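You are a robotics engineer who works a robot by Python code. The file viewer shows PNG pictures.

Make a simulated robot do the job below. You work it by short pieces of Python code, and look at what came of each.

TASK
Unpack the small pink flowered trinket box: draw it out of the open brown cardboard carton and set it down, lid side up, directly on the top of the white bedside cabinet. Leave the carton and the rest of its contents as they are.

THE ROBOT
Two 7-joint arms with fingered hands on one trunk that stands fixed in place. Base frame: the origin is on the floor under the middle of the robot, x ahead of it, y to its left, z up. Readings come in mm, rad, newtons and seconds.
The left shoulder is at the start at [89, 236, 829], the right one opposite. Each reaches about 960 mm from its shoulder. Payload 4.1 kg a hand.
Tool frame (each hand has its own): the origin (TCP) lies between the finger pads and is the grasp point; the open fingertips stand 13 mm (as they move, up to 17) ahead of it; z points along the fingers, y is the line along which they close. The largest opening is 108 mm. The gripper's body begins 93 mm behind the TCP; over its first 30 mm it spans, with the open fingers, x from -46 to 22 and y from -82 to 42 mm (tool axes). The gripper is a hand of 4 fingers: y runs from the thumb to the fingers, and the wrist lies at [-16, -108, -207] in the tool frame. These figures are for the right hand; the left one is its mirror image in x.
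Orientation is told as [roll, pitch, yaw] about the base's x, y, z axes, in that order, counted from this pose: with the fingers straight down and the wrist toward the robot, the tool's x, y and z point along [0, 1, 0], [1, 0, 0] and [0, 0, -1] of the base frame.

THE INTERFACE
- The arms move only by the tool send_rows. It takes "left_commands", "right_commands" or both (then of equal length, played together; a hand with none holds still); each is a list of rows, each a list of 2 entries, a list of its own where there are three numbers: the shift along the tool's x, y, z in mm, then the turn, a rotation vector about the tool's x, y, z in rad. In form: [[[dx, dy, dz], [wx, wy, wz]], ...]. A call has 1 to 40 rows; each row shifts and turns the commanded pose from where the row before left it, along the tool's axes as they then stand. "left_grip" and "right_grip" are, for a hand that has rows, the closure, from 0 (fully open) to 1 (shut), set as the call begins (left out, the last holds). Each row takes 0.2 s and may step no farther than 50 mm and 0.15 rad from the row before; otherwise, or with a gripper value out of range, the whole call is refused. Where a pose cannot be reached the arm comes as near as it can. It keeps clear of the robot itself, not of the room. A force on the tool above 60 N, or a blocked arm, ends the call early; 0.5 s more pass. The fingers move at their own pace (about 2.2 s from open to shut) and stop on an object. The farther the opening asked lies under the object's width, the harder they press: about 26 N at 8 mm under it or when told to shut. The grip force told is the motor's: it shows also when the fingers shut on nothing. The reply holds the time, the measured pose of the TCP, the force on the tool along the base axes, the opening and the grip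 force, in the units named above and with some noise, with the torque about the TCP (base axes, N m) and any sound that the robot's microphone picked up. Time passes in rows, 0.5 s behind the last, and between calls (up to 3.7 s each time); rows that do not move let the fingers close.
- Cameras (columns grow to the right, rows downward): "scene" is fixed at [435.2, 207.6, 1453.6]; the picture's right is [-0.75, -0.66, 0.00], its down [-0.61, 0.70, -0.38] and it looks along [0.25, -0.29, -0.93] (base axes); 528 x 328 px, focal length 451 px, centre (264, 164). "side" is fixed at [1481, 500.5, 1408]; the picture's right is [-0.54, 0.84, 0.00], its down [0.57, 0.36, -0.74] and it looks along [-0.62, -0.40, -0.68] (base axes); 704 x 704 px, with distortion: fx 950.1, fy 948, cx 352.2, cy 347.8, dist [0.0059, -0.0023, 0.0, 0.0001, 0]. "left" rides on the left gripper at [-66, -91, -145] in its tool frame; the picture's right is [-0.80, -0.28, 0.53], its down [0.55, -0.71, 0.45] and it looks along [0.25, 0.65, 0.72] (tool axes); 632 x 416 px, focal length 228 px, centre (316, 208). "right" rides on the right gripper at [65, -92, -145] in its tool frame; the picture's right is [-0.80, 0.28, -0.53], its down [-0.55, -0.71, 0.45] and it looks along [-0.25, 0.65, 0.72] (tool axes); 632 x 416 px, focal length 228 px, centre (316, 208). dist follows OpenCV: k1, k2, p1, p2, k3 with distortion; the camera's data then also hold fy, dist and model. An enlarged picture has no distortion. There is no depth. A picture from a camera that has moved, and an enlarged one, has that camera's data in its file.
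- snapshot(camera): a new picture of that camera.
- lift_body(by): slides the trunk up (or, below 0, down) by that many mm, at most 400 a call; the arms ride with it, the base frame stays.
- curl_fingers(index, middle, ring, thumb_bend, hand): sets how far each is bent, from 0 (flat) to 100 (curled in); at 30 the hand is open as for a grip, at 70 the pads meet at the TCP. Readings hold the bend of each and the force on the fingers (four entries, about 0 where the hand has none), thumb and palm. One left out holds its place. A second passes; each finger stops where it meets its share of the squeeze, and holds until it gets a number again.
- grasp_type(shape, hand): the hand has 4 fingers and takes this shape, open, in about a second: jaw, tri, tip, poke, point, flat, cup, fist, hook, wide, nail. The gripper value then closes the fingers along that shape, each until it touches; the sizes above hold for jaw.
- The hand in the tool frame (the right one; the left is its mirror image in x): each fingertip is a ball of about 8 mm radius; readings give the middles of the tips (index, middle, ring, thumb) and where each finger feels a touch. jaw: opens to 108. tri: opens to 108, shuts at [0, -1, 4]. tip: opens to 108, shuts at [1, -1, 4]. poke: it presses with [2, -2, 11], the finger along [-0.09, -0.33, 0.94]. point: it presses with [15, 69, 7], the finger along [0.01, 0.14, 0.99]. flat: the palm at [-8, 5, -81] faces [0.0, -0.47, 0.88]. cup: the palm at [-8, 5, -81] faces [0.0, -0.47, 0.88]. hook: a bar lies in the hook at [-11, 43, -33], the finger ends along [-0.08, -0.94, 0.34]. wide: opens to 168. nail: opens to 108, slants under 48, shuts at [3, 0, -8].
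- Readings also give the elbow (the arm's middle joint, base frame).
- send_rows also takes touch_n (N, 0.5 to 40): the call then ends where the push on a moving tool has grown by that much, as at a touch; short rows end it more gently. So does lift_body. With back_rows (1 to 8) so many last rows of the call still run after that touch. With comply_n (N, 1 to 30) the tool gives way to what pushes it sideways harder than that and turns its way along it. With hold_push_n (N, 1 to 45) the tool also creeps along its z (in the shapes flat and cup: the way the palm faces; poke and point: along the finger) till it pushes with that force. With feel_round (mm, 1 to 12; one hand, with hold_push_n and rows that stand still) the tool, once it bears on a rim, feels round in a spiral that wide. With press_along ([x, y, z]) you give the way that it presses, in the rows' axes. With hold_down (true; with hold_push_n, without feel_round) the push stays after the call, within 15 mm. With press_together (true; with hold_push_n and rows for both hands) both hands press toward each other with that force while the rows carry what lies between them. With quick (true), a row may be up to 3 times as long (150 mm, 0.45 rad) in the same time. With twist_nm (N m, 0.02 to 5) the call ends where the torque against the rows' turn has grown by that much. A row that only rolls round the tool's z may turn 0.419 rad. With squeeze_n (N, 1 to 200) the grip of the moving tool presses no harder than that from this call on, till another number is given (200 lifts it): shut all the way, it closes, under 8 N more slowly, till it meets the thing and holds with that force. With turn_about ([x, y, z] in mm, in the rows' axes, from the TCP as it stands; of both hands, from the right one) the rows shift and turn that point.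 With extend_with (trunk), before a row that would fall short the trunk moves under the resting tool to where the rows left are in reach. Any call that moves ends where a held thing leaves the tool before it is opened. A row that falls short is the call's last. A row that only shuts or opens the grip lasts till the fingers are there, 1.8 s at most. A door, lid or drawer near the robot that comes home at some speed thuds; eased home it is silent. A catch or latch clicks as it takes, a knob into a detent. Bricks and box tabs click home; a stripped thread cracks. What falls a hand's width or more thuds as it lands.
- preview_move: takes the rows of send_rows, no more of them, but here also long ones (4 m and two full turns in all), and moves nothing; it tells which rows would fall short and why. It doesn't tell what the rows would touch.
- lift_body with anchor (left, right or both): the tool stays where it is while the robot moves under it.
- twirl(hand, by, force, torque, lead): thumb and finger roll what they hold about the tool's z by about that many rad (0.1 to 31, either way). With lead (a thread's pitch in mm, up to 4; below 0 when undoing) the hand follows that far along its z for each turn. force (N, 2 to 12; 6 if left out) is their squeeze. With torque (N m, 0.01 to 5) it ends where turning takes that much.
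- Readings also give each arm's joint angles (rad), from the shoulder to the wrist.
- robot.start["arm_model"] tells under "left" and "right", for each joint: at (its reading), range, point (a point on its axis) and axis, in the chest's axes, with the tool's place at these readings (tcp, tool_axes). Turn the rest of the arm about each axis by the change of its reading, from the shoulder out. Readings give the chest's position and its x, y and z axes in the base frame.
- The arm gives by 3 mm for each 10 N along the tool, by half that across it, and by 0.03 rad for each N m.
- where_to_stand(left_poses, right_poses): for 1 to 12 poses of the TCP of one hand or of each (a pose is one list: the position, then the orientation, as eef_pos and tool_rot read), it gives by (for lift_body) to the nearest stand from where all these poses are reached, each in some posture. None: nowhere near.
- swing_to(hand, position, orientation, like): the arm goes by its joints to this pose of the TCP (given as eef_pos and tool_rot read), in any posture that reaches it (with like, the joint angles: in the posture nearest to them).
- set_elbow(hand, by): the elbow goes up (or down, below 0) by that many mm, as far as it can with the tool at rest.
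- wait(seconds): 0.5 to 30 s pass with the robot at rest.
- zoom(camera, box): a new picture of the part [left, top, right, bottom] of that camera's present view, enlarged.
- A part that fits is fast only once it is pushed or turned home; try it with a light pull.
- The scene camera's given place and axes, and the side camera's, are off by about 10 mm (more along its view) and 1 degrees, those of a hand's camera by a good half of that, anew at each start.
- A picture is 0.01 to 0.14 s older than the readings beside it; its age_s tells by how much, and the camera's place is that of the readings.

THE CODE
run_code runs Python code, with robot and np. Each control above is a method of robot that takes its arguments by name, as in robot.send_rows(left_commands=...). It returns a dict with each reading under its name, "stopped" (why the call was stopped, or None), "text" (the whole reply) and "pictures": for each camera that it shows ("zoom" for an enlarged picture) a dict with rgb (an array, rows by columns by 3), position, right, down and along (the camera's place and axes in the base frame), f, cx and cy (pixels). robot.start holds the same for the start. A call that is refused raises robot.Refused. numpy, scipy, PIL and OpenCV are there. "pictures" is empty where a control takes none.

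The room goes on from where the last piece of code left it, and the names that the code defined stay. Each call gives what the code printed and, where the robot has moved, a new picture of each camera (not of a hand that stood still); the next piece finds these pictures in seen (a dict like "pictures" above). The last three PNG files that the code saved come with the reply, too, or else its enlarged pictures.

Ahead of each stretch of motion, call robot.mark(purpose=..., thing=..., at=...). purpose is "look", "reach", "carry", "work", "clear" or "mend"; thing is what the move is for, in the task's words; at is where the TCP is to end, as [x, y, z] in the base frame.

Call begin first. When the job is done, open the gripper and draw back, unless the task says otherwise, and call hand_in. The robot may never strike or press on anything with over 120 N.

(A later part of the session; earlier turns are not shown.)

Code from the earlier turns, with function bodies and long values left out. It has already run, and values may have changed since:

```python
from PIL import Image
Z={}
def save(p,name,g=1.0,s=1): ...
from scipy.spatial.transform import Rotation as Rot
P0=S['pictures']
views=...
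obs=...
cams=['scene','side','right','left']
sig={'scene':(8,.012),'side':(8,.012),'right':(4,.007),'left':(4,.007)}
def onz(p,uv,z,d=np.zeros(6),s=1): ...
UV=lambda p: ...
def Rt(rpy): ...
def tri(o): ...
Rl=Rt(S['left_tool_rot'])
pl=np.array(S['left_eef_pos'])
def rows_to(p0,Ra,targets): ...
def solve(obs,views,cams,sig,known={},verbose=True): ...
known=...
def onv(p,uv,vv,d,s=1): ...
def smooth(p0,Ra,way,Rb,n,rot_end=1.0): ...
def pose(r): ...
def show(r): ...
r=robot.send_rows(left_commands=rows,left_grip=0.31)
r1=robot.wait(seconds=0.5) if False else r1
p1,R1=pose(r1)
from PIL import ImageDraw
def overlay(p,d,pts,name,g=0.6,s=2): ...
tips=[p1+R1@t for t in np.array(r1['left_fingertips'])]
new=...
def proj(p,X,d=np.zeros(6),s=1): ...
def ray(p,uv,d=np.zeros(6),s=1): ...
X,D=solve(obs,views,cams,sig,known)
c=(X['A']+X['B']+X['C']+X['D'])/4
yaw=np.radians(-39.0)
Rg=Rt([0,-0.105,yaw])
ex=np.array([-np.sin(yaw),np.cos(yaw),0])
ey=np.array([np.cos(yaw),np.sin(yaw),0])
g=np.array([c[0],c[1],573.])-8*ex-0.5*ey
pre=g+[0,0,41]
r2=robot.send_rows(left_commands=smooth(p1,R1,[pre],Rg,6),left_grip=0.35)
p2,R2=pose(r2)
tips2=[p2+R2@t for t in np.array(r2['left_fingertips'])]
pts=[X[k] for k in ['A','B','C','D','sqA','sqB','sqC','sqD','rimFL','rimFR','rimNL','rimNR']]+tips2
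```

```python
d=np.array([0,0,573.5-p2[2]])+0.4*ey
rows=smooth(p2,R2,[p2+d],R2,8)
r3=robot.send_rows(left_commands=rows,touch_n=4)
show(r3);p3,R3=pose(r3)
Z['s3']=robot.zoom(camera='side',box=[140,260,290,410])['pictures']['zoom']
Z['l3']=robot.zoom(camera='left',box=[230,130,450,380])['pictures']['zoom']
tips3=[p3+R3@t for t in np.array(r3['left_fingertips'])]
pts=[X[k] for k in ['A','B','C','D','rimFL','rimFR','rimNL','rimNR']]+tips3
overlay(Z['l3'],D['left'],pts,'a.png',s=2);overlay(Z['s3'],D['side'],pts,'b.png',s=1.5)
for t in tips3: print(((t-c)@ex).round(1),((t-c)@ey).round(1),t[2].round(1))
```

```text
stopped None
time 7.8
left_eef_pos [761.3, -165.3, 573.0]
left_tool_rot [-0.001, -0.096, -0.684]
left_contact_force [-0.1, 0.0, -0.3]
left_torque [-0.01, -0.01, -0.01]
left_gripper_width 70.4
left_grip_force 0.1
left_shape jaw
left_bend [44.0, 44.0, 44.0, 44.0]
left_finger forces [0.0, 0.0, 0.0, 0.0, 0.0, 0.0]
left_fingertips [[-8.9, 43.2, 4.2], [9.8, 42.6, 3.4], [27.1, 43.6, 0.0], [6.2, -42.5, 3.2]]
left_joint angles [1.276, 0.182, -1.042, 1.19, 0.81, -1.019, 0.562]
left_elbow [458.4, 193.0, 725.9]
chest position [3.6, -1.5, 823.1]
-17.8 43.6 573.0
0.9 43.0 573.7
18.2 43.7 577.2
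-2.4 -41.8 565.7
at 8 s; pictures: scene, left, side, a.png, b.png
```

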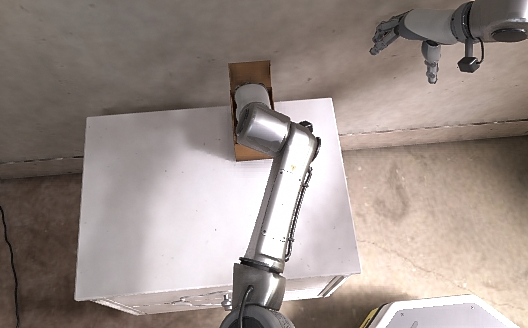

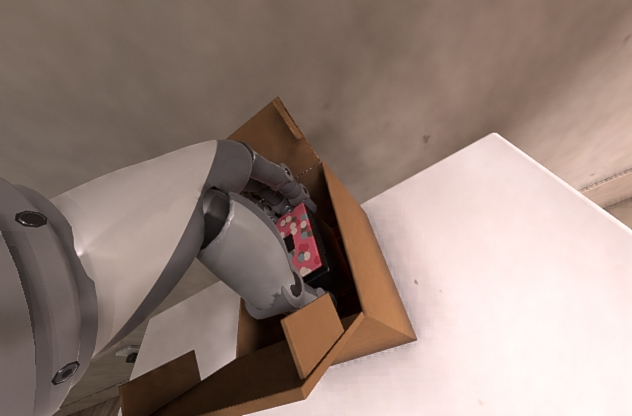

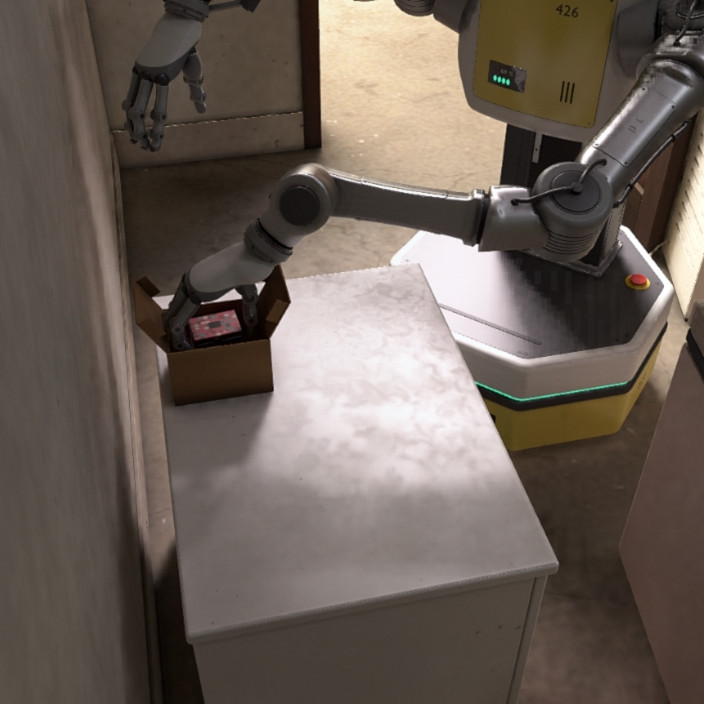

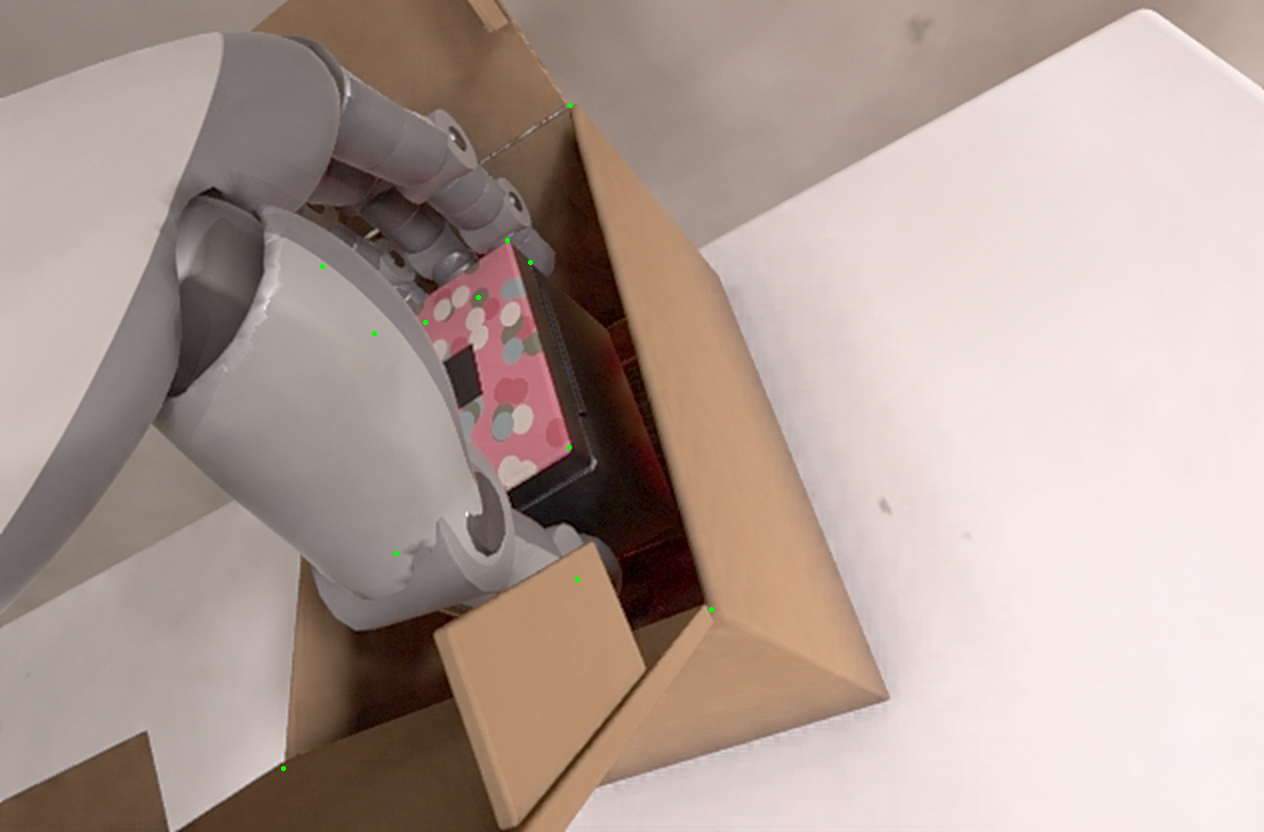

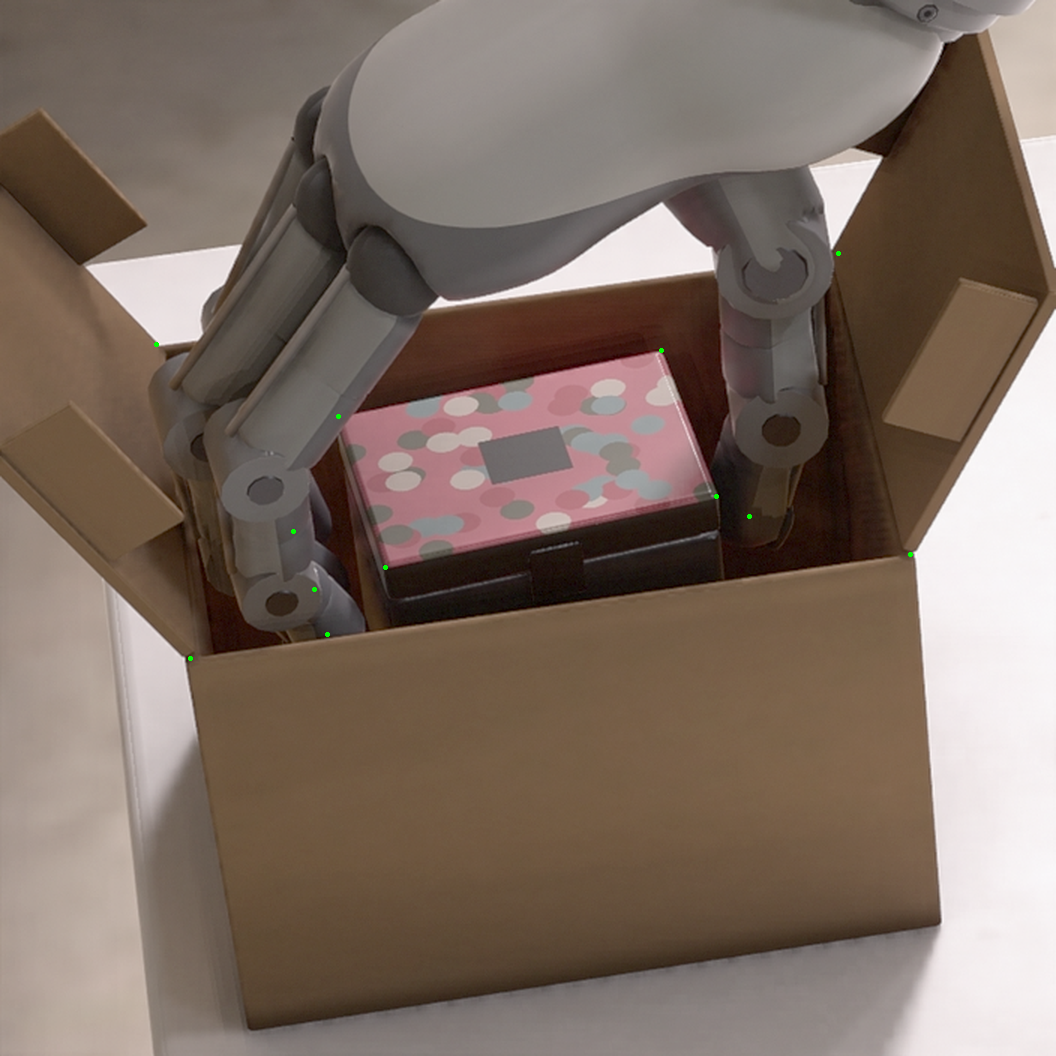

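```python
r4=robot.send_rows(left_commands=[[[0,0,0],[0,0,0]]],left_grip=1.0,squeeze_n=10)
show(r4);print(r4['text']);p4,R4=pose(r4)
Z['s4']=robot.zoom(camera='side',box=[140,260,290,410])['pictures']['zoom']
tips4=[p4+R4@t for t in np.array(r4['left_fingertips'])]
pts=[X[k] for k in ['A','B','C','D','rimFL','rimFR','rimNL','rimNR']]+tips4
overlay(Z['s4'],D['side'],pts,'b.png',s=1.5)
for t in tips4: print(((t-c)@ex).round(1),((t-c)@ey).round(1),t[2].round(1))
```

```text
stopped None
time 9.1
left_eef_pos [761.4, -165.1, 572.8]
left_tool_rot [0.001, -0.096, -0.684]
left_contact_force [0.3, -1.4, -0.4]
left_mean force [0.1, -0.18, 0.03]
left_torque [0.0, -0.02, 0.0]
left_gripper_width 58.9
left_grip_force 10.1
left_shape jaw
left_bend [48.0, 48.0, 48.0, 49.0]
left_finger forces [5.1, 3.2, 1.0, 0.0, 9.2, 0.1]
left_fingertips [[-9.0, 36.7, 3.9], [9.7, 36.1, 4.4], [27.8, 38.2, 0.4], [3.6, -38.1, 2.6]]
left_touch [[-8.8, 31.6, 3.2], [10.0, 31.8, 3.3], [26.8, 31.9, 0.0], [3.7, -31.9, 2.6]]
left_joint angles [1.276, 0.182, -1.042, 1.19, 0.808, -1.019, 0.562]
left_elbow [458.4, 193.0, 725.9]
chest position [3.6, -1.5, 823.1]
left_touch: [[-8.8, 31.6, 3.2], [10.0, 31.8, 3.3], [26.8, 31.9, 0.0], [3.7, -31.9, 2.6]]
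time: 9.1
left_eef_pos: [761.4, -165.1, 572.8]
left_tool_rot: [0.001, -0.096, -0.684]
left_contact_force: [0.3, -1.4, -0.4]
left_mean force: [0.1, -0.18, 0.03]
left_torque: [0.0, -0.02, 0.0]
left_gripper_width: 58.9
left_grip_force: 10.1
left_shape: jaw
left_bend: [48.0, 48.0, 48.0, 49.0]
left_finger forces: [5.1, 3.2, 1.0, 0.0, 9.2, 0.1]
left_fingertips: [[-9.0, 36.7, 3.9], [9.7, 36.1, 4.4], [27.8, 38.2, 0.4], [3.6, -38.1, 2.6]]
left_touch: [[-8.8, 31.6, 3.2], [10.0, 31.8, 3.3], [26.8, 31.9, 0.0], [3.7, -31.9, 2.6]]
left_joint angles: [1.276, 0.182, -1.042, 1.19, 0.808, -1.019, 0.562]
left_elbow: [458.4, 193.0, 725.9]
right_eef_pos: [563.9, -370.3, 734.3]
right_tool_rot: [0.002, 0.001, -0.002]
right_contact_force: [0.3, -0.3, -1.0]
right_mean force: [0.21, -0.04, -0.03]
right_torque: [-0.04, 0.0, -0.03]
right_gripper_width: 107.7
right_grip_force: 0.1
right_shape: jaw
right_bend: [30.0, 30.0, 30.0, 30.0]
right_finger forces: [0.0, 0.0, 0.0, 0.0, 0.1, 0.0]
right_fingertips: [[9.4, 60.3, 4.2], [-9.9, 62.2, 3.7], [-28.2, 62.3, 0.3], [-6.8, -60.9, 1.9]]
right_joint angles: [0.841, 1.524, -0.449, 1.913, -1.768, 1.344, -2.52]
right_elbow: [211.4, -601.5, 866.0]
left joints allow a turn about the tool's z of: [0.873, -1.396]
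trunk travel left (down, up): [-330.0, 610.0]
chest position: [3.6, -1.5, 823.1]
chest axes: [[1.0, 0.0, -0.0043], [0.0, 1.0, 0.0022], [0.0043, -0.0022, 1.0]]
-17.6 37.0 572.4
1.1 36.5 571.9
19.2 38.3 576.1
-4.8 -37.5 566.6
at 9 s; pictures: scene, left, side, b.png
```

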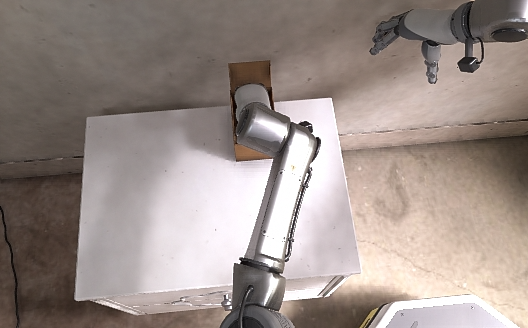

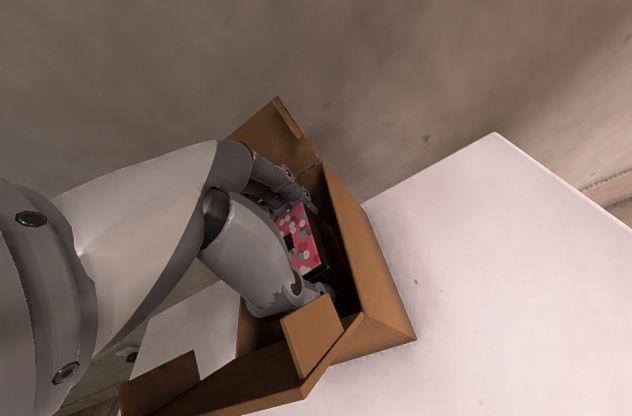

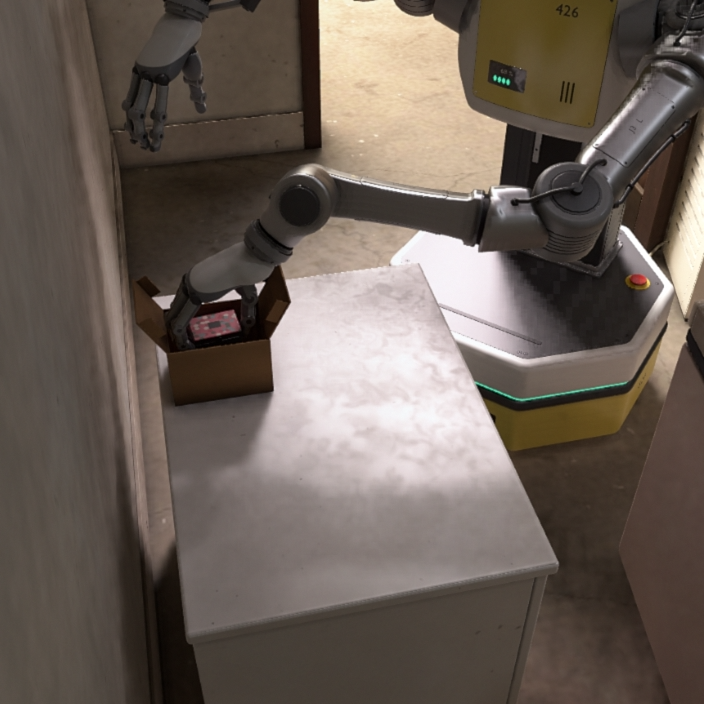

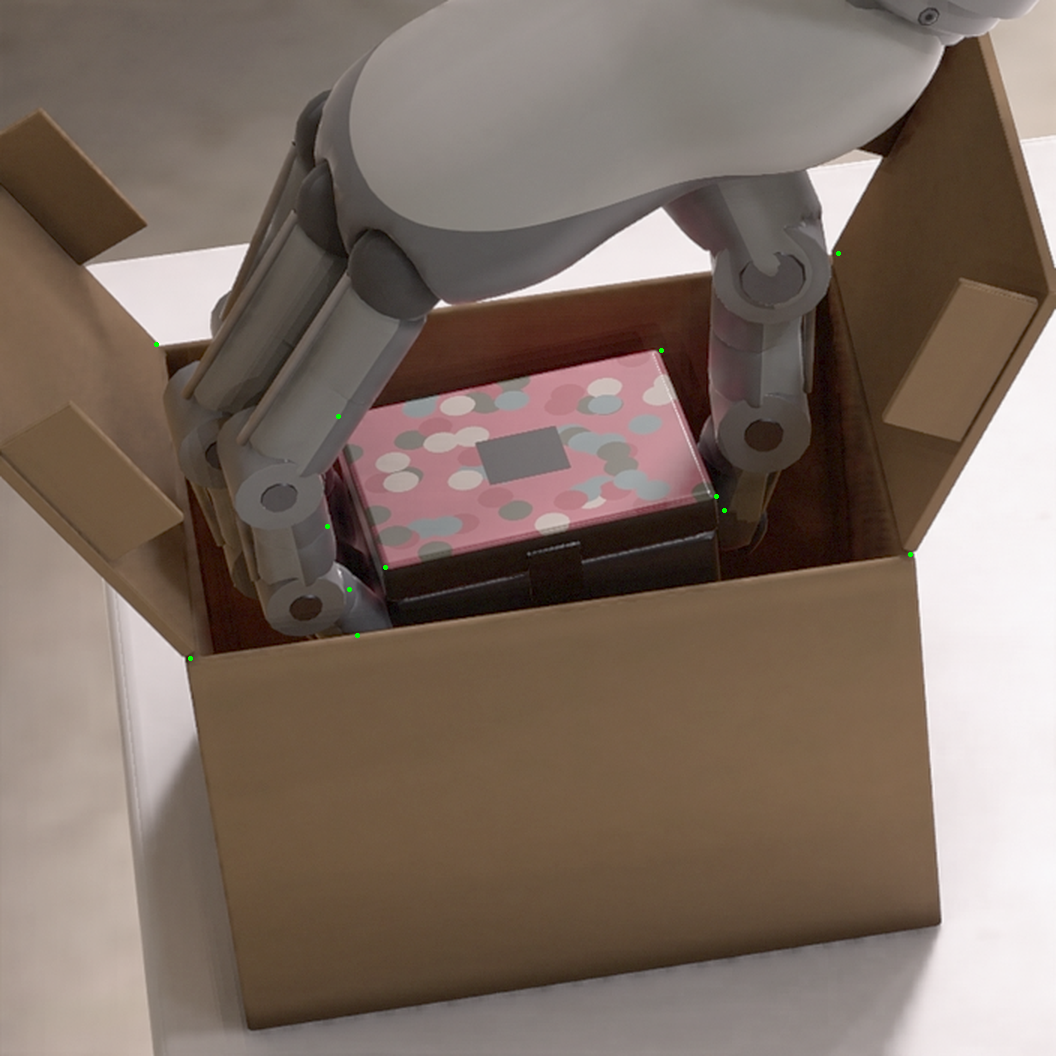

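```python
robot.mark(purpose='carry',thing='pink flowered trinket box',at=[round(p4[0],1),round(p4[1],1),700])
r5=robot.send_rows(left_commands=smooth(p4,R4,[[p4[0],p4[1],700]],R4,10))
show(r5);p5,R5=pose(r5)
Z['s5']=robot.zoom(camera='side',box=[120,180,300,360])['pictures']['zoom']
Z['r5']=robot.zoom(camera='right',box=[120,0,300,160])['pictures']['zoom']
Z['l5']=robot.zoom(camera='left',box=[230,150,450,400])['pictures']['zoom']
mv=lambda q:p5+R5@R4.T@(q-p4)
pts=[mv(X[k]) for k in ['A','B','C','D']]+[X[k] for k in['rimFL','rimFR','rimNL','rimNR']]
overlay(Z['s5'],D['side'],pts,'a.png',s=1.5);overlay(Z['r5'],D['right'],pts,'b.png',s=2);overlay(Z['l5'],D['left'],pts,'c.png',s=2)
```

```text
stopped None
time 11.6
left_eef_pos [759.6, -165.0, 700.6]
left_tool_rot [-0.001, -0.096, -0.684]
left_contact_force [-0.1, 0.4, -0.7]
left_torque [-0.01, 0.0, 0.0]
left_gripper_width 58.9
left_grip_force 9.7
left_shape jaw
left_bend [48.0, 48.0, 48.0, 48.0]
left_finger forces [5.1, 2.9, 1.3, 0.1, 9.2, 0.0]
left_fingertips [[-9.0, 36.7, 3.9], [9.7, 36.1, 4.4], [27.8, 38.2, 0.4], [3.6, -38.1, 2.6]]
left_touch [[-9.5, 32.5, 4.4], [9.7, 32.4, 2.7], [27.0, 31.8, 0.2], [3.3, -32.1, 4.0]]
left_joint angles [1.449, 0.232, -0.948, 1.239, 0.948, -1.185, 0.553]
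left_elbow [470.9, 193.9, 797.4]
chest position [4.2, -1.8, 820.9]
left_touch: [[-9.5, 32.5, 4.4], [9.7, 32.4, 2.7], [27.0, 31.8, 0.2], [3.3, -32.1, 4.0]]
at 12 s; pictures: scene, left, side, a.png, b.png, c.png
```

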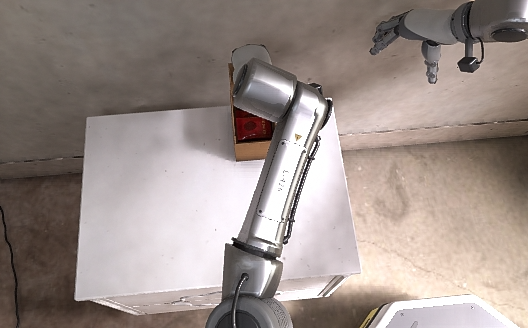

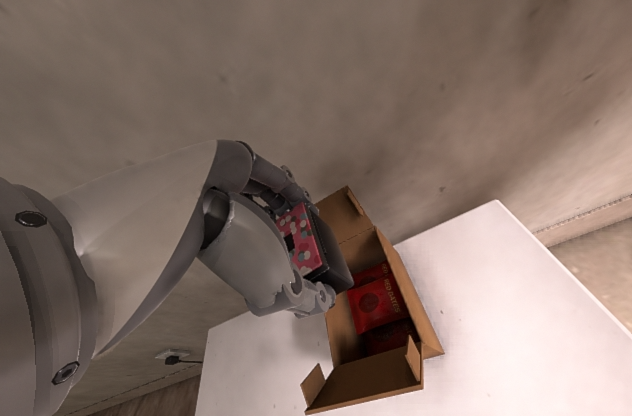

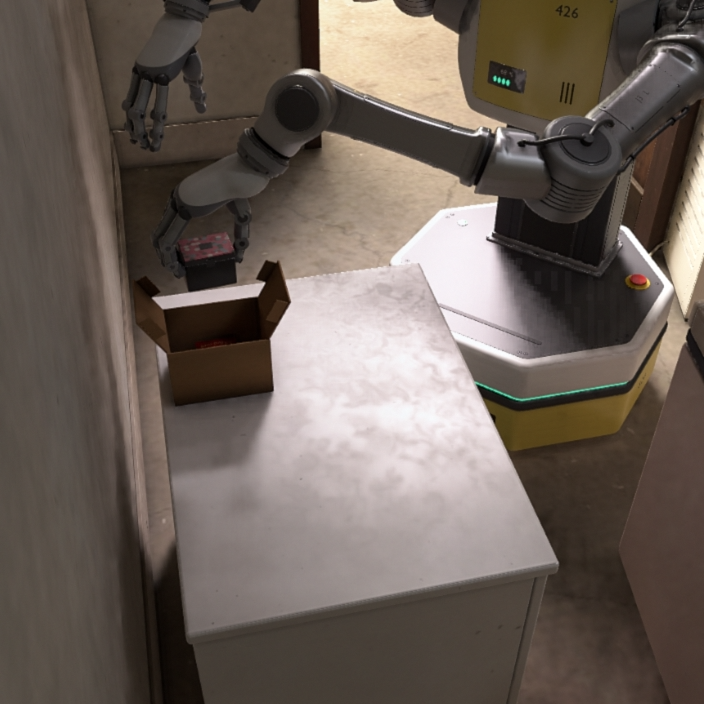

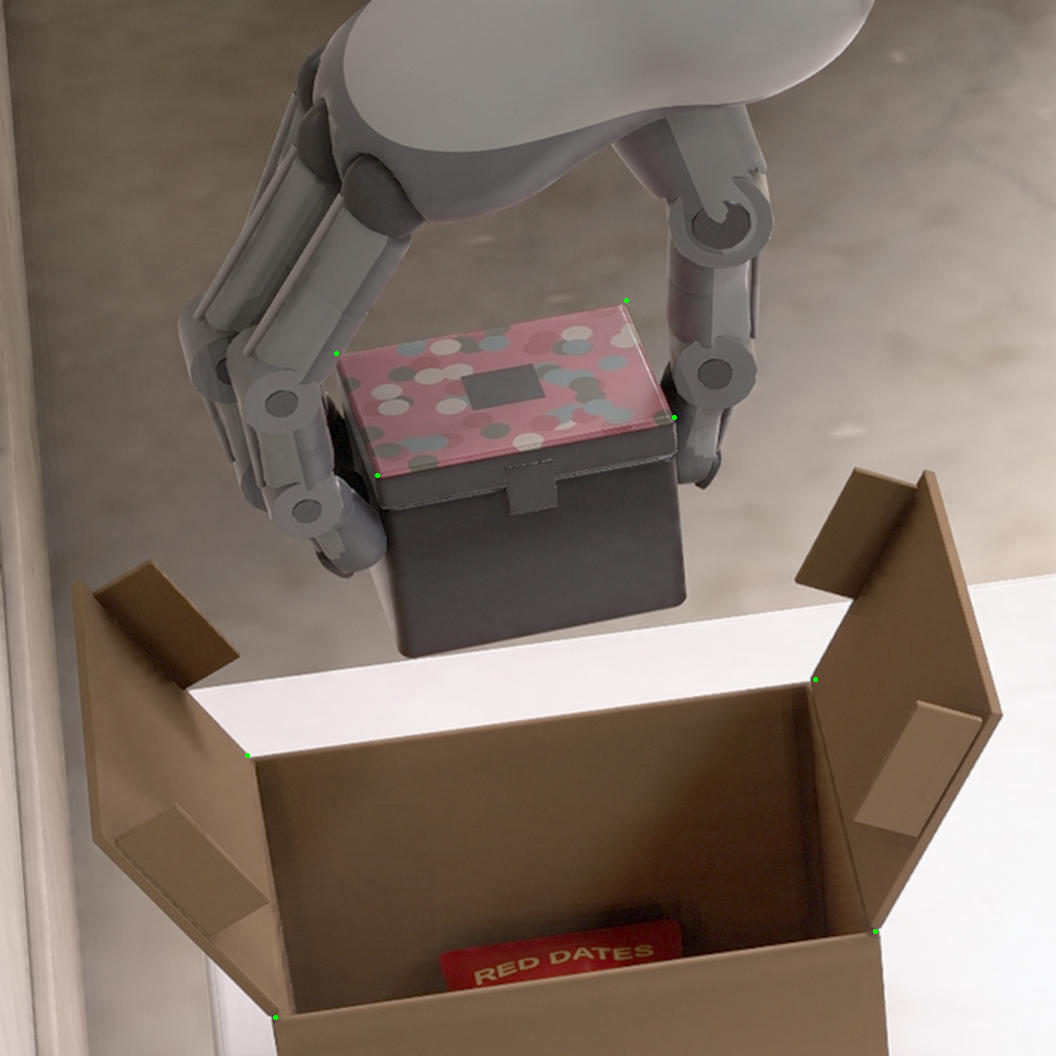

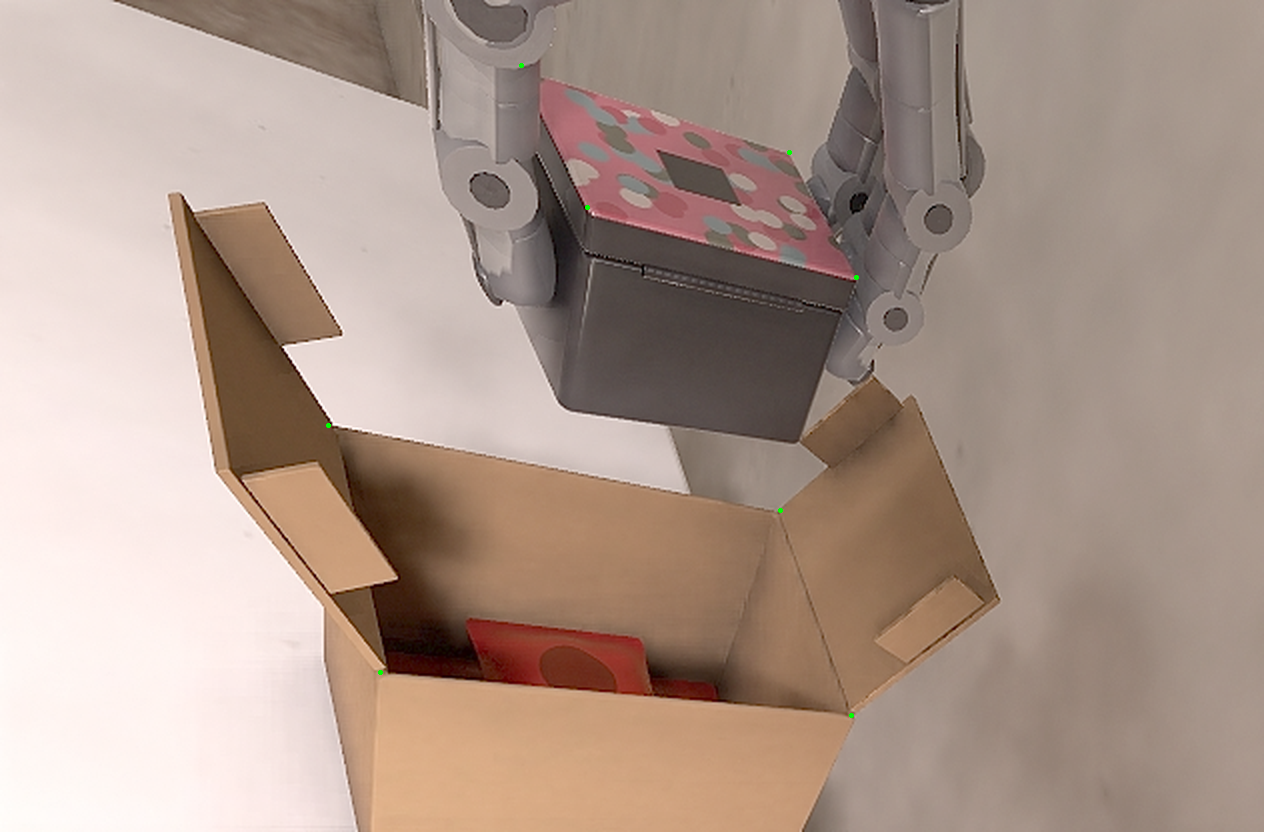

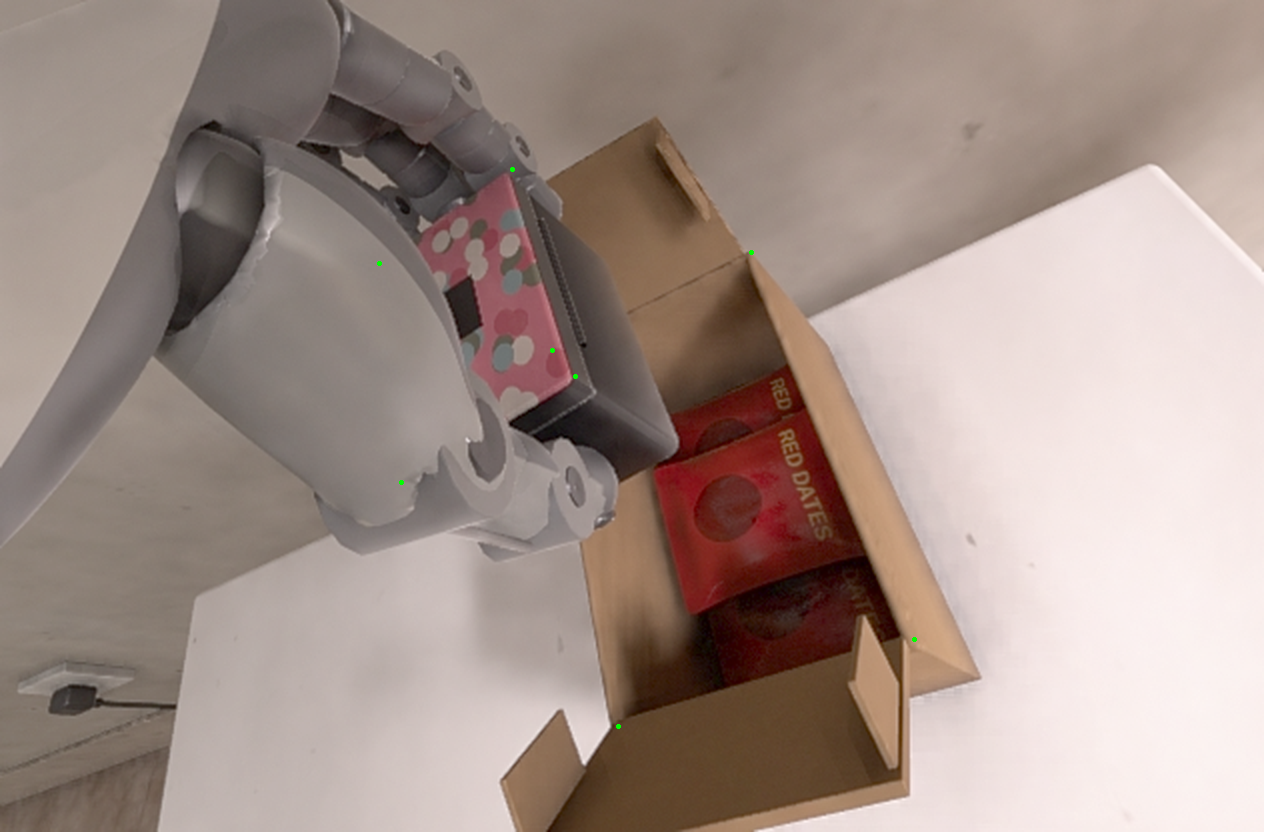

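```python
def hb(p,uv,q,d,s):
    o,v=ray(p,uv,d,s);n=v.copy();n[2]=0;t=((q-o)@n)/(v@n);return (o+v*t)[2]
zb=[hb(Z['s5'],(403,658),mv(X['A']),D['side'],1.5),hb(Z['s5'],(686,604),mv(X['D']),D['side'],1.5),hb(Z['r5'],(562,408),mv(X['C']),D['right'],2),hb(Z['r5'],(800,443),mv(X['B']),D['right'],2)]
print('bottom',np.round(zb,1),'top',mv(c)[2],'below tcp',p5[2]-np.mean(zb))
hang=p5[2]-np.mean(zb)
XY=lambda u,v,z:np.array([(u+v)/2**.5,(v-u)/2**.5,z])
zc=501+hang
goal=XY(560,585,zc)
way=[XY(640,490,703),XY(590,560,660),XY(563,583,590),goal+[0,0,14]]
rows=smooth(p5,R5,way,R5,16)
print(robot.preview_move(left_commands=rows)['text'],max(np.linalg.norm(q[0]) for q in rows),goal)
assert 20<hang<35
robot.mark(purpose='carry',thing='pink flowered trinket box',at=goal.round(1).tolist())
r6=robot.send_rows(left_commands=rows)
show(r6);p6,R6=pose(r6)
uv=proj(P0['side'],p6,D['side'])
Z['s6']=robot.zoom(camera='side',box=[int(uv[0]-70),int(uv[1]-70),int(uv[0]+70),int(uv[1]+70)])['pictures']['zoom']
mv=lambda q:p6+R6@R4.T@(q-p4)
overlay(Z['s6'],D['side'],[mv(X[k]) for k in 'ABCD'],'a.png',s=1.5)
```

```text
bottom [673.7 672.6 673.3 673.7] top 722.0490598609499 below tcp 27.26755657167473
every row is in reach
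left fingertips at the last pose, as now bent (base frame): [[833.0, -13.0, 541.0], [845.0, 2.0, 541.0], [857.0, 15.0, 545.0], [784.0, 44.0, 534.0]] 25.98919578018517 [809.63726446  17.67766953 528.26755657]
stopped stopped in row 13 (left hand): the held thing left the tool; the commanded pose is now the measured one
time 14.7
left_eef_pos [811.8, 6.9, 613.6]
left_tool_rot [-0.001, -0.106, -0.677]
left_contact_force [0.5, -0.7, 0.6]
left_torque [0.03, 0.01, 0.0]
left_gripper_width 33.4
left_grip_force 0.0
left_shape jaw
left_bend [57.0, 56.0, 54.0, 59.0]
left_finger forces [0.0, 0.0, 0.0, 0.0, 0.0, 0.0]
left_fingertips [[-8.7, 23.6, 4.3], [9.8, 27.5, 4.4], [26.1, 28.6, 0.0], [0.6, -22.5, 3.0]]
left_joint angles [1.22, 0.485, -0.911, 1.316, 1.014, -1.045, 0.314]
left_elbow [454.4, 310.4, 744.1]
chest position [3.0, -1.0, 822.2]
at 15 s; pictures: scene, left, side, a.png
```

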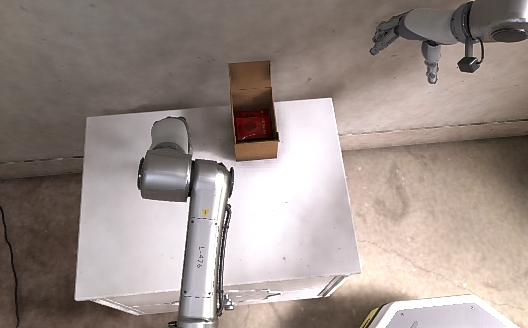

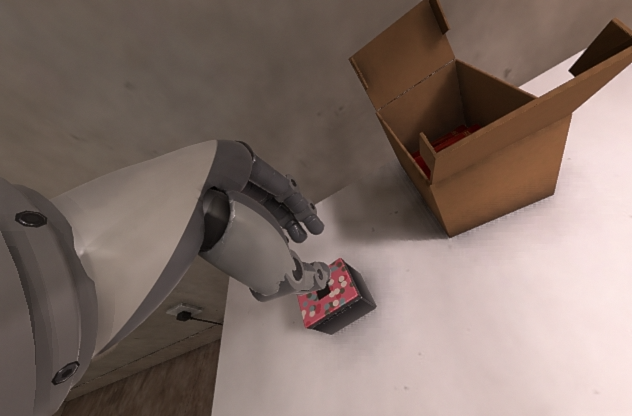

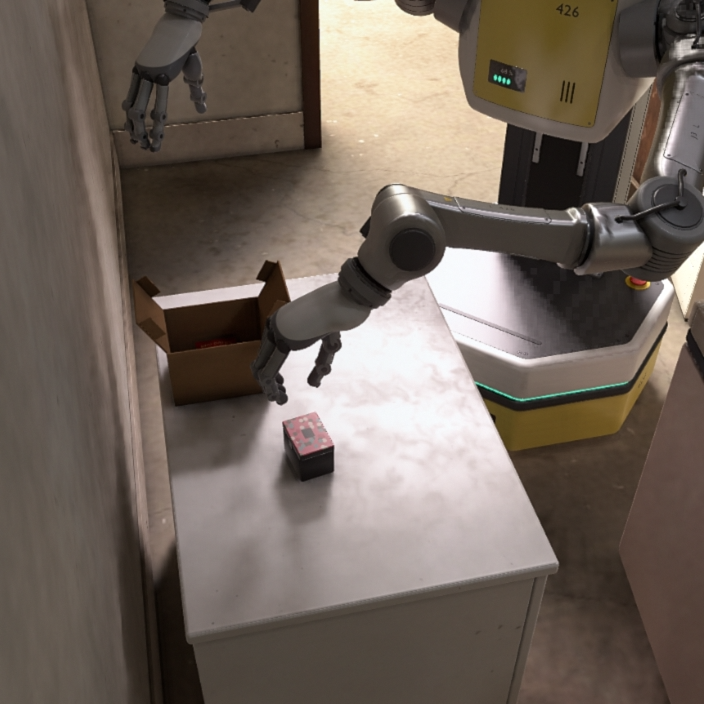

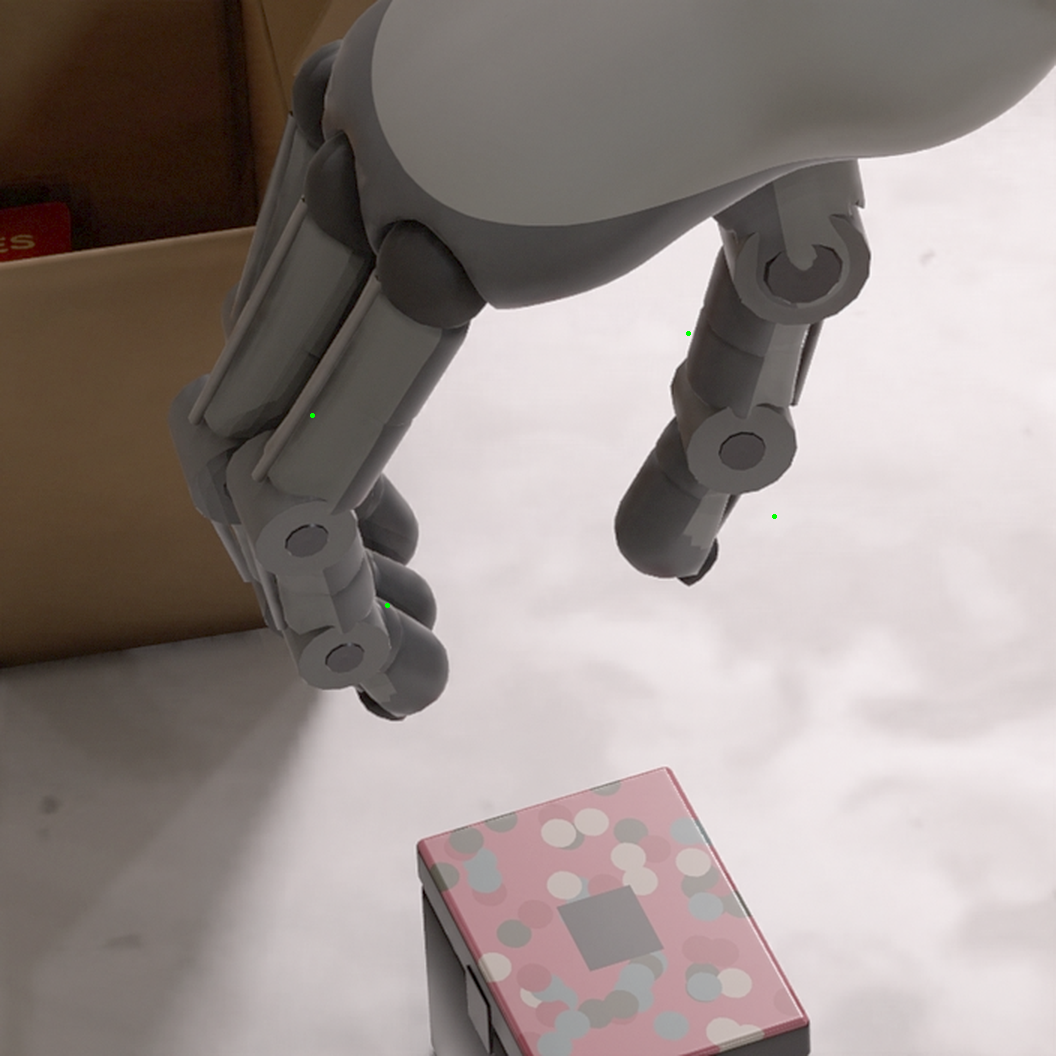

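```python
print(r6['text'])
Z['s7']=robot.zoom(camera='side',box=[250,385,370,505])['pictures']['zoom']
Z['l7']=robot.zoom(camera='left',box=[270,235,400,350])['pictures']['zoom']
Z['r7full']=robot.snapshot(camera='right')['pictures']['right']
save(Z['s7'],'a.png',0.6,1.5);save(Z['l7'],'b.png',0.6,2);save(Z['r7full'],'c.png',0.8,1.5)
```

```text
time: 14.7
left_eef_pos: [811.8, 6.9, 613.6]
left_tool_rot: [-0.001, -0.106, -0.677]
left_contact_force: [0.5, -0.7, 0.6]
left_torque: [0.03, 0.01, 0.0]
left_gripper_width: 33.4
left_grip_force: 0.0
left_shape: jaw
left_bend: [57.0, 56.0, 54.0, 59.0]
left_finger forces: [0.0, 0.0, 0.0, 0.0, 0.0, 0.0]
left_fingertips: [[-8.7, 23.6, 4.3], [9.8, 27.5, 4.4], [26.1, 28.6, 0.0], [0.6, -22.5, 3.0]]
left_joint angles: [1.22, 0.485, -0.911, 1.316, 1.014, -1.045, 0.314]
left_elbow: [454.4, 310.4, 744.1]
right_eef_pos: [563.6, -370.4, 734.3]
right_tool_rot: [0.002, 0.001, -0.002]
right_contact_force: [-0.2, -0.6, -0.6]
right_torque: [-0.05, -0.01, 0.0]
right_gripper_width: 107.7
right_grip_force: 0.1
right_shape: jaw
right_bend: [30.0, 30.0, 30.0, 30.0]
right_finger forces: [0.0, 0.1, 0.0, 0.1, 0.0, 0.0]
right_fingertips: [[9.4, 60.3, 4.2], [-9.9, 62.2, 3.7], [-28.2, 62.3, 0.3], [-6.8, -60.9, 1.9]]
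right_joint angles: [0.834, 1.522, -0.443, 1.913, -1.77, 1.342, -2.52]
right_elbow: [210.1, -599.4, 866.7]
left joints allow a turn about the tool's z of: [0.873, -1.92]
trunk travel left (down, up): [-330.0, 610.0]
chest position: [3.0, -1.0, 822.2]
chest axes: [[1.0, 0.0, -0.0041], [0.0, 1.0, 0.0017], [0.0041, -0.0017, 1.0]]
stopped in row 13 (left hand): the held thing left the tool; the commanded pose is now the measured one
at 16 s; pictures: a.png, b.png, c.png
```

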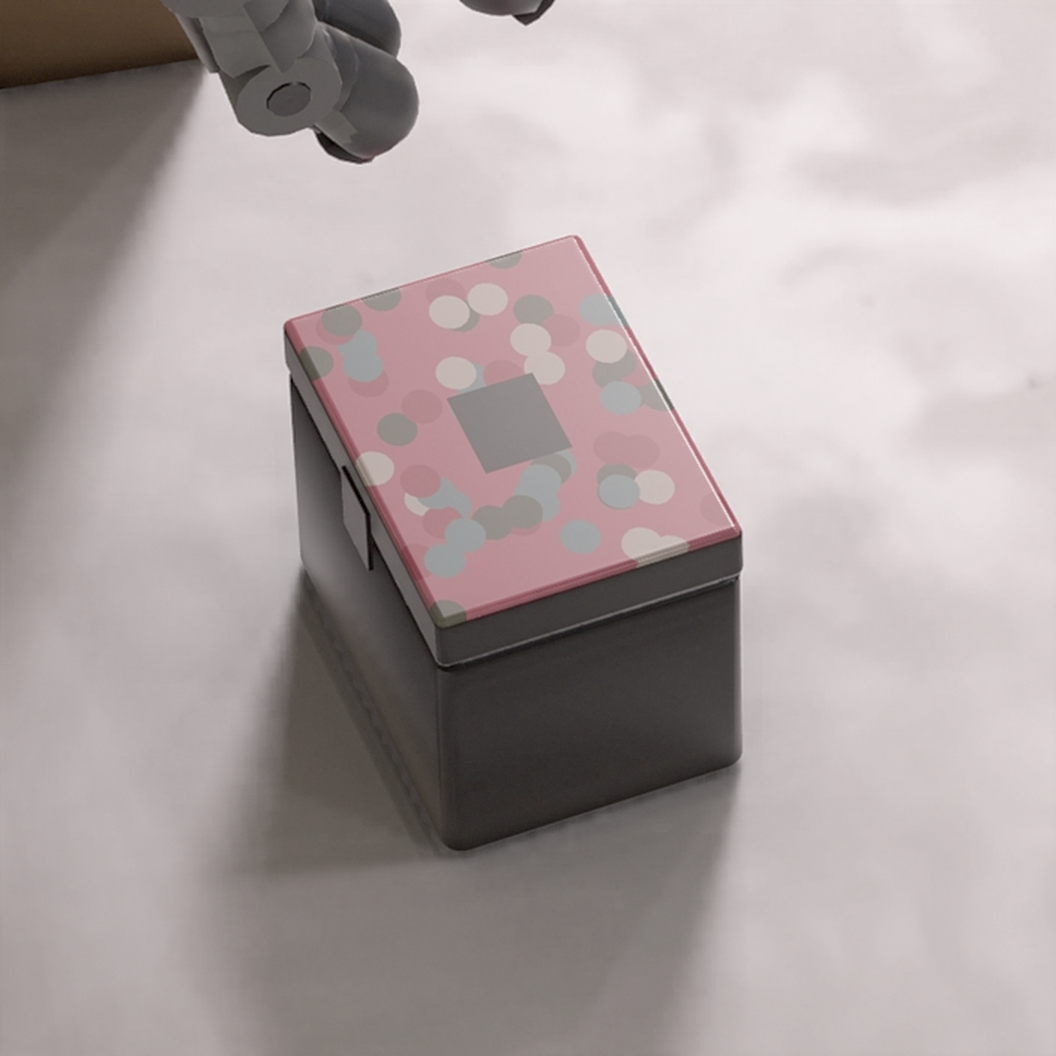

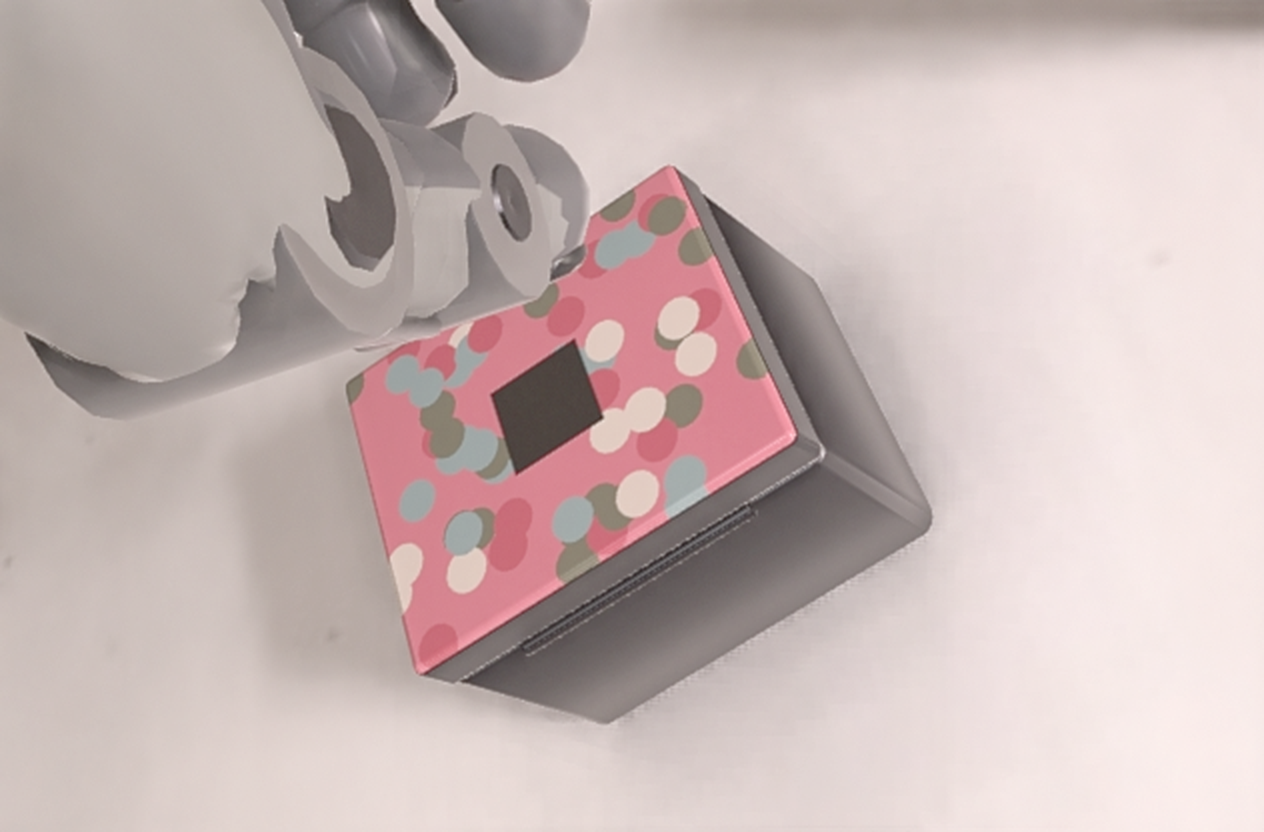

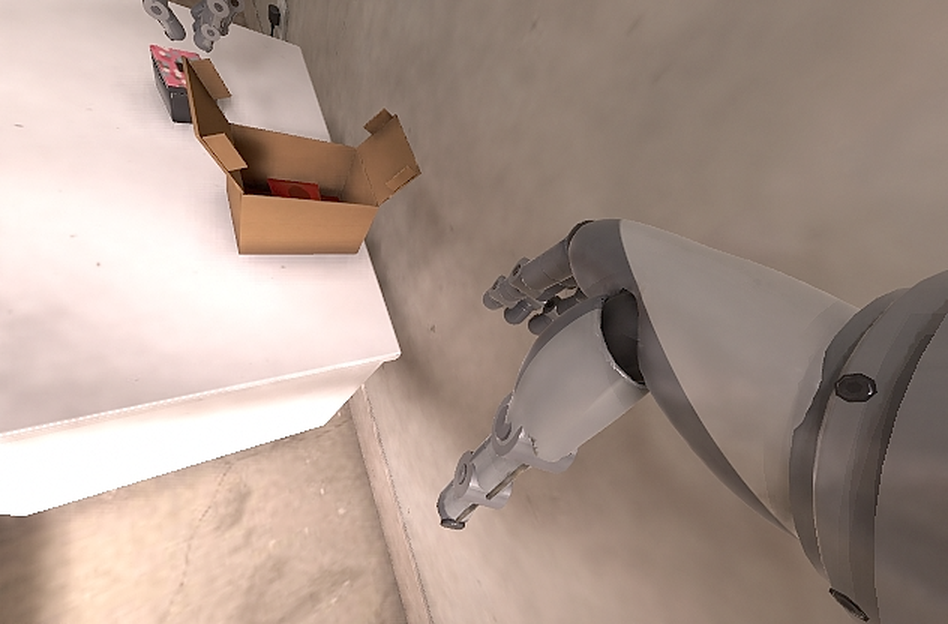

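```python
views['s7']=(Z['s7'],1.5,'side');views['l7']=(Z['l7'],2,'left')
o7={'A':((284,322),(672,165)),'B':((577,235),(797,440)),'C':((742,531),(419,674)),'D':((440,627),(346,385)),'sA':((447,398),(574,340)),'sB':((533,372),(604,418)),'sC':((573,446),(517,475)),'sD':((486,473),(491,394))}
Y={k:tri({'s7':a,'l7':b}) for k,(a,b) in o7.items()}
for k in Y: print(k,Y[k].round(1),UV(Y[k]).round(1),(proj(Z['s7'],Y[k],D['side'],1.5)-o7[k][0]).round(1))
c2=sum(Y[k] for k in 'ABCD')/4
for a,b in [('A','B'),('D','C'),('A','D'),('B','C')]:
    d=Y[a]-Y[b];print(a,b,np.linalg.norm(d).round(1),np.degrees(np.arctan2(d[1],d[0])).round(1))
print(c2,UV(c2),'bottom',hb(Z['s7'],(452,850),Y['D'],D['side'],1.5),hb(Z['s7'],(741,760),Y['C'],D['side'],1.5))
rr=robot.snapshot(camera='left');print([ (k,rr[k]) for k in rr if k.startswith('left_')], rr['text'][:300])
```

```text
A [830.2  -6.4 550.1] [591.6 582.5 550.1] [-3.6 -1.7]
B [793.4  19.4 550. ] [547.3 574.8 550. ] [-2.3 -0.7]
C [829.2  70.7 550.3] [536.3 636.3 550.3] [-4.7 -0.8]
D [866.3  45.3 550.3] [580.5 644.6 550.3] [-4.9 -1.5]
sA [830.9  22.3 551.2] [571.7 603.3 551.2] [-3.4 -1.2]
sB [820.3  29.6 551.2] [559.1 600.9 551.2] [-4.5 -1.4]
sC [829.   42.2 551.1] [556.3 616.1 551.1] [-5.  -1.4]
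sD [839.7  34.9 551. ] [569.1 618.4 551. ] [-4.5 -1.4]
A B 44.9 -35.0
D C 45.0 -34.4
A D 63.1 -124.9
B C 62.6 -124.8
[829.79186355  32.25601993 550.18766897] [563.94300326 609.55990412 550.18766897] bottom 502.93372548226876 501.7952867211437
[] taken
at 16 s; pictures: none, as the robot has not moved
```

```python
yaw2=np.radians(-34.7)
Rg2=Rt([0,0,yaw2])
ex2=np.array([-np.sin(yaw2),np.cos(yaw2),0]);ey2=np.array([np.cos(yaw2),np.sin(yaw2),0])
g2=np.array([c2[0],c2[1],526.])-5*ex2
robot.mark(purpose='mend',thing='pink flowered trinket box',at=g2.round(1).tolist())
r8=robot.send_rows(left_commands=smooth(p6,R6,[g2+[0,0,48]],Rg2,6),left_grip=0.38)
show(r8);p8,R8=pose(r8)
t8=[p8+R8@t for t in np.array(r8['left_fingertips'])]
for t in t8: print(((t-c2)@ex2).round(1),((t-c2)@ey2).round(1),t[2].round(1))
ok=r8['stopped'] is None and r8['left_gripper_width']>62 and np.linalg.norm((p8-g2)[:2])<4
if ok:
    r9=robot.send_rows(left_commands=smooth(p8,R8,[g2],R8,8),touch_n=4)
    show(r9);p9,R9=pose(r9)
    t9=[p9+R9@t for t in np.array(r9['left_fingertips'])]
    for t in t9: print(((t-c2)@ex2).round(1),((t-c2)@ey2).round(1),t[2].round(1))
    Z['s9']=robot.zoom(camera='side',box=[240,365,380,505])['pictures']['zoom']
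    overlay(Z['s9'],D['side'],[Y[k] for k in 'ABCD']+t9,'a.png',s=1.5)
```

```text
stopped None
time 17.4
left_eef_pos [827.1, 28.5, 572.9]
left_tool_rot [-0.003, 0.004, -0.606]
left_contact_force [0.2, -0.9, -0.3]
left_torque [0.03, -0.02, 0.01]
left_gripper_width 68.0
left_grip_force 0.1
left_shape jaw
left_bend [45.0, 45.0, 45.0, 45.0]
left_finger forces [0.1, 0.0, 0.0, 0.1, 0.0, 0.0]
left_fingertips [[-8.6, 40.6, 5.4], [10.2, 40.6, 3.2], [28.2, 42.1, -0.7], [4.1, -41.4, 3.4]]
left_joint angles [1.239, 0.431, -0.942, 1.145, 1.038, -1.072, 0.283]
left_elbow [458.4, 289.1, 745.1]
chest position [3.2, -0.9, 822.2]
-13.3 40.5 567.4
5.6 40.5 569.5
23.6 42.0 573.3
-0.5 -41.5 569.7
stopped None
time 19.7
left_eef_pos [827.1, 28.8, 527.0]
left_tool_rot [-0.003, 0.004, -0.606]
left_contact_force [-0.2, 0.0, -0.5]
left_torque [-0.04, 0.01, 0.01]
left_gripper_width 68.0
left_grip_force 0.0
left_shape jaw
left_bend [45.0, 45.0, 45.0, 45.0]
left_finger forces [0.0, 0.1, 0.0, 0.1, 0.0, 0.0]
left_fingertips [[-8.6, 40.6, 5.4], [10.2, 40.6, 3.2], [28.2, 42.1, -0.7], [4.1, -41.4, 3.4]]
left_joint angles [1.187, 0.398, -0.962, 1.1, 1.002, -1.004, 0.262]
left_elbow [451.5, 284.1, 719.1]
chest position [3.3, -0.9, 822.2]
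-13.0 40.3 521.5
5.8 40.3 523.6
23.8 41.9 527.4
-0.3 -41.7 523.8
at 20 s; pictures: scene, left, side, a.png
```

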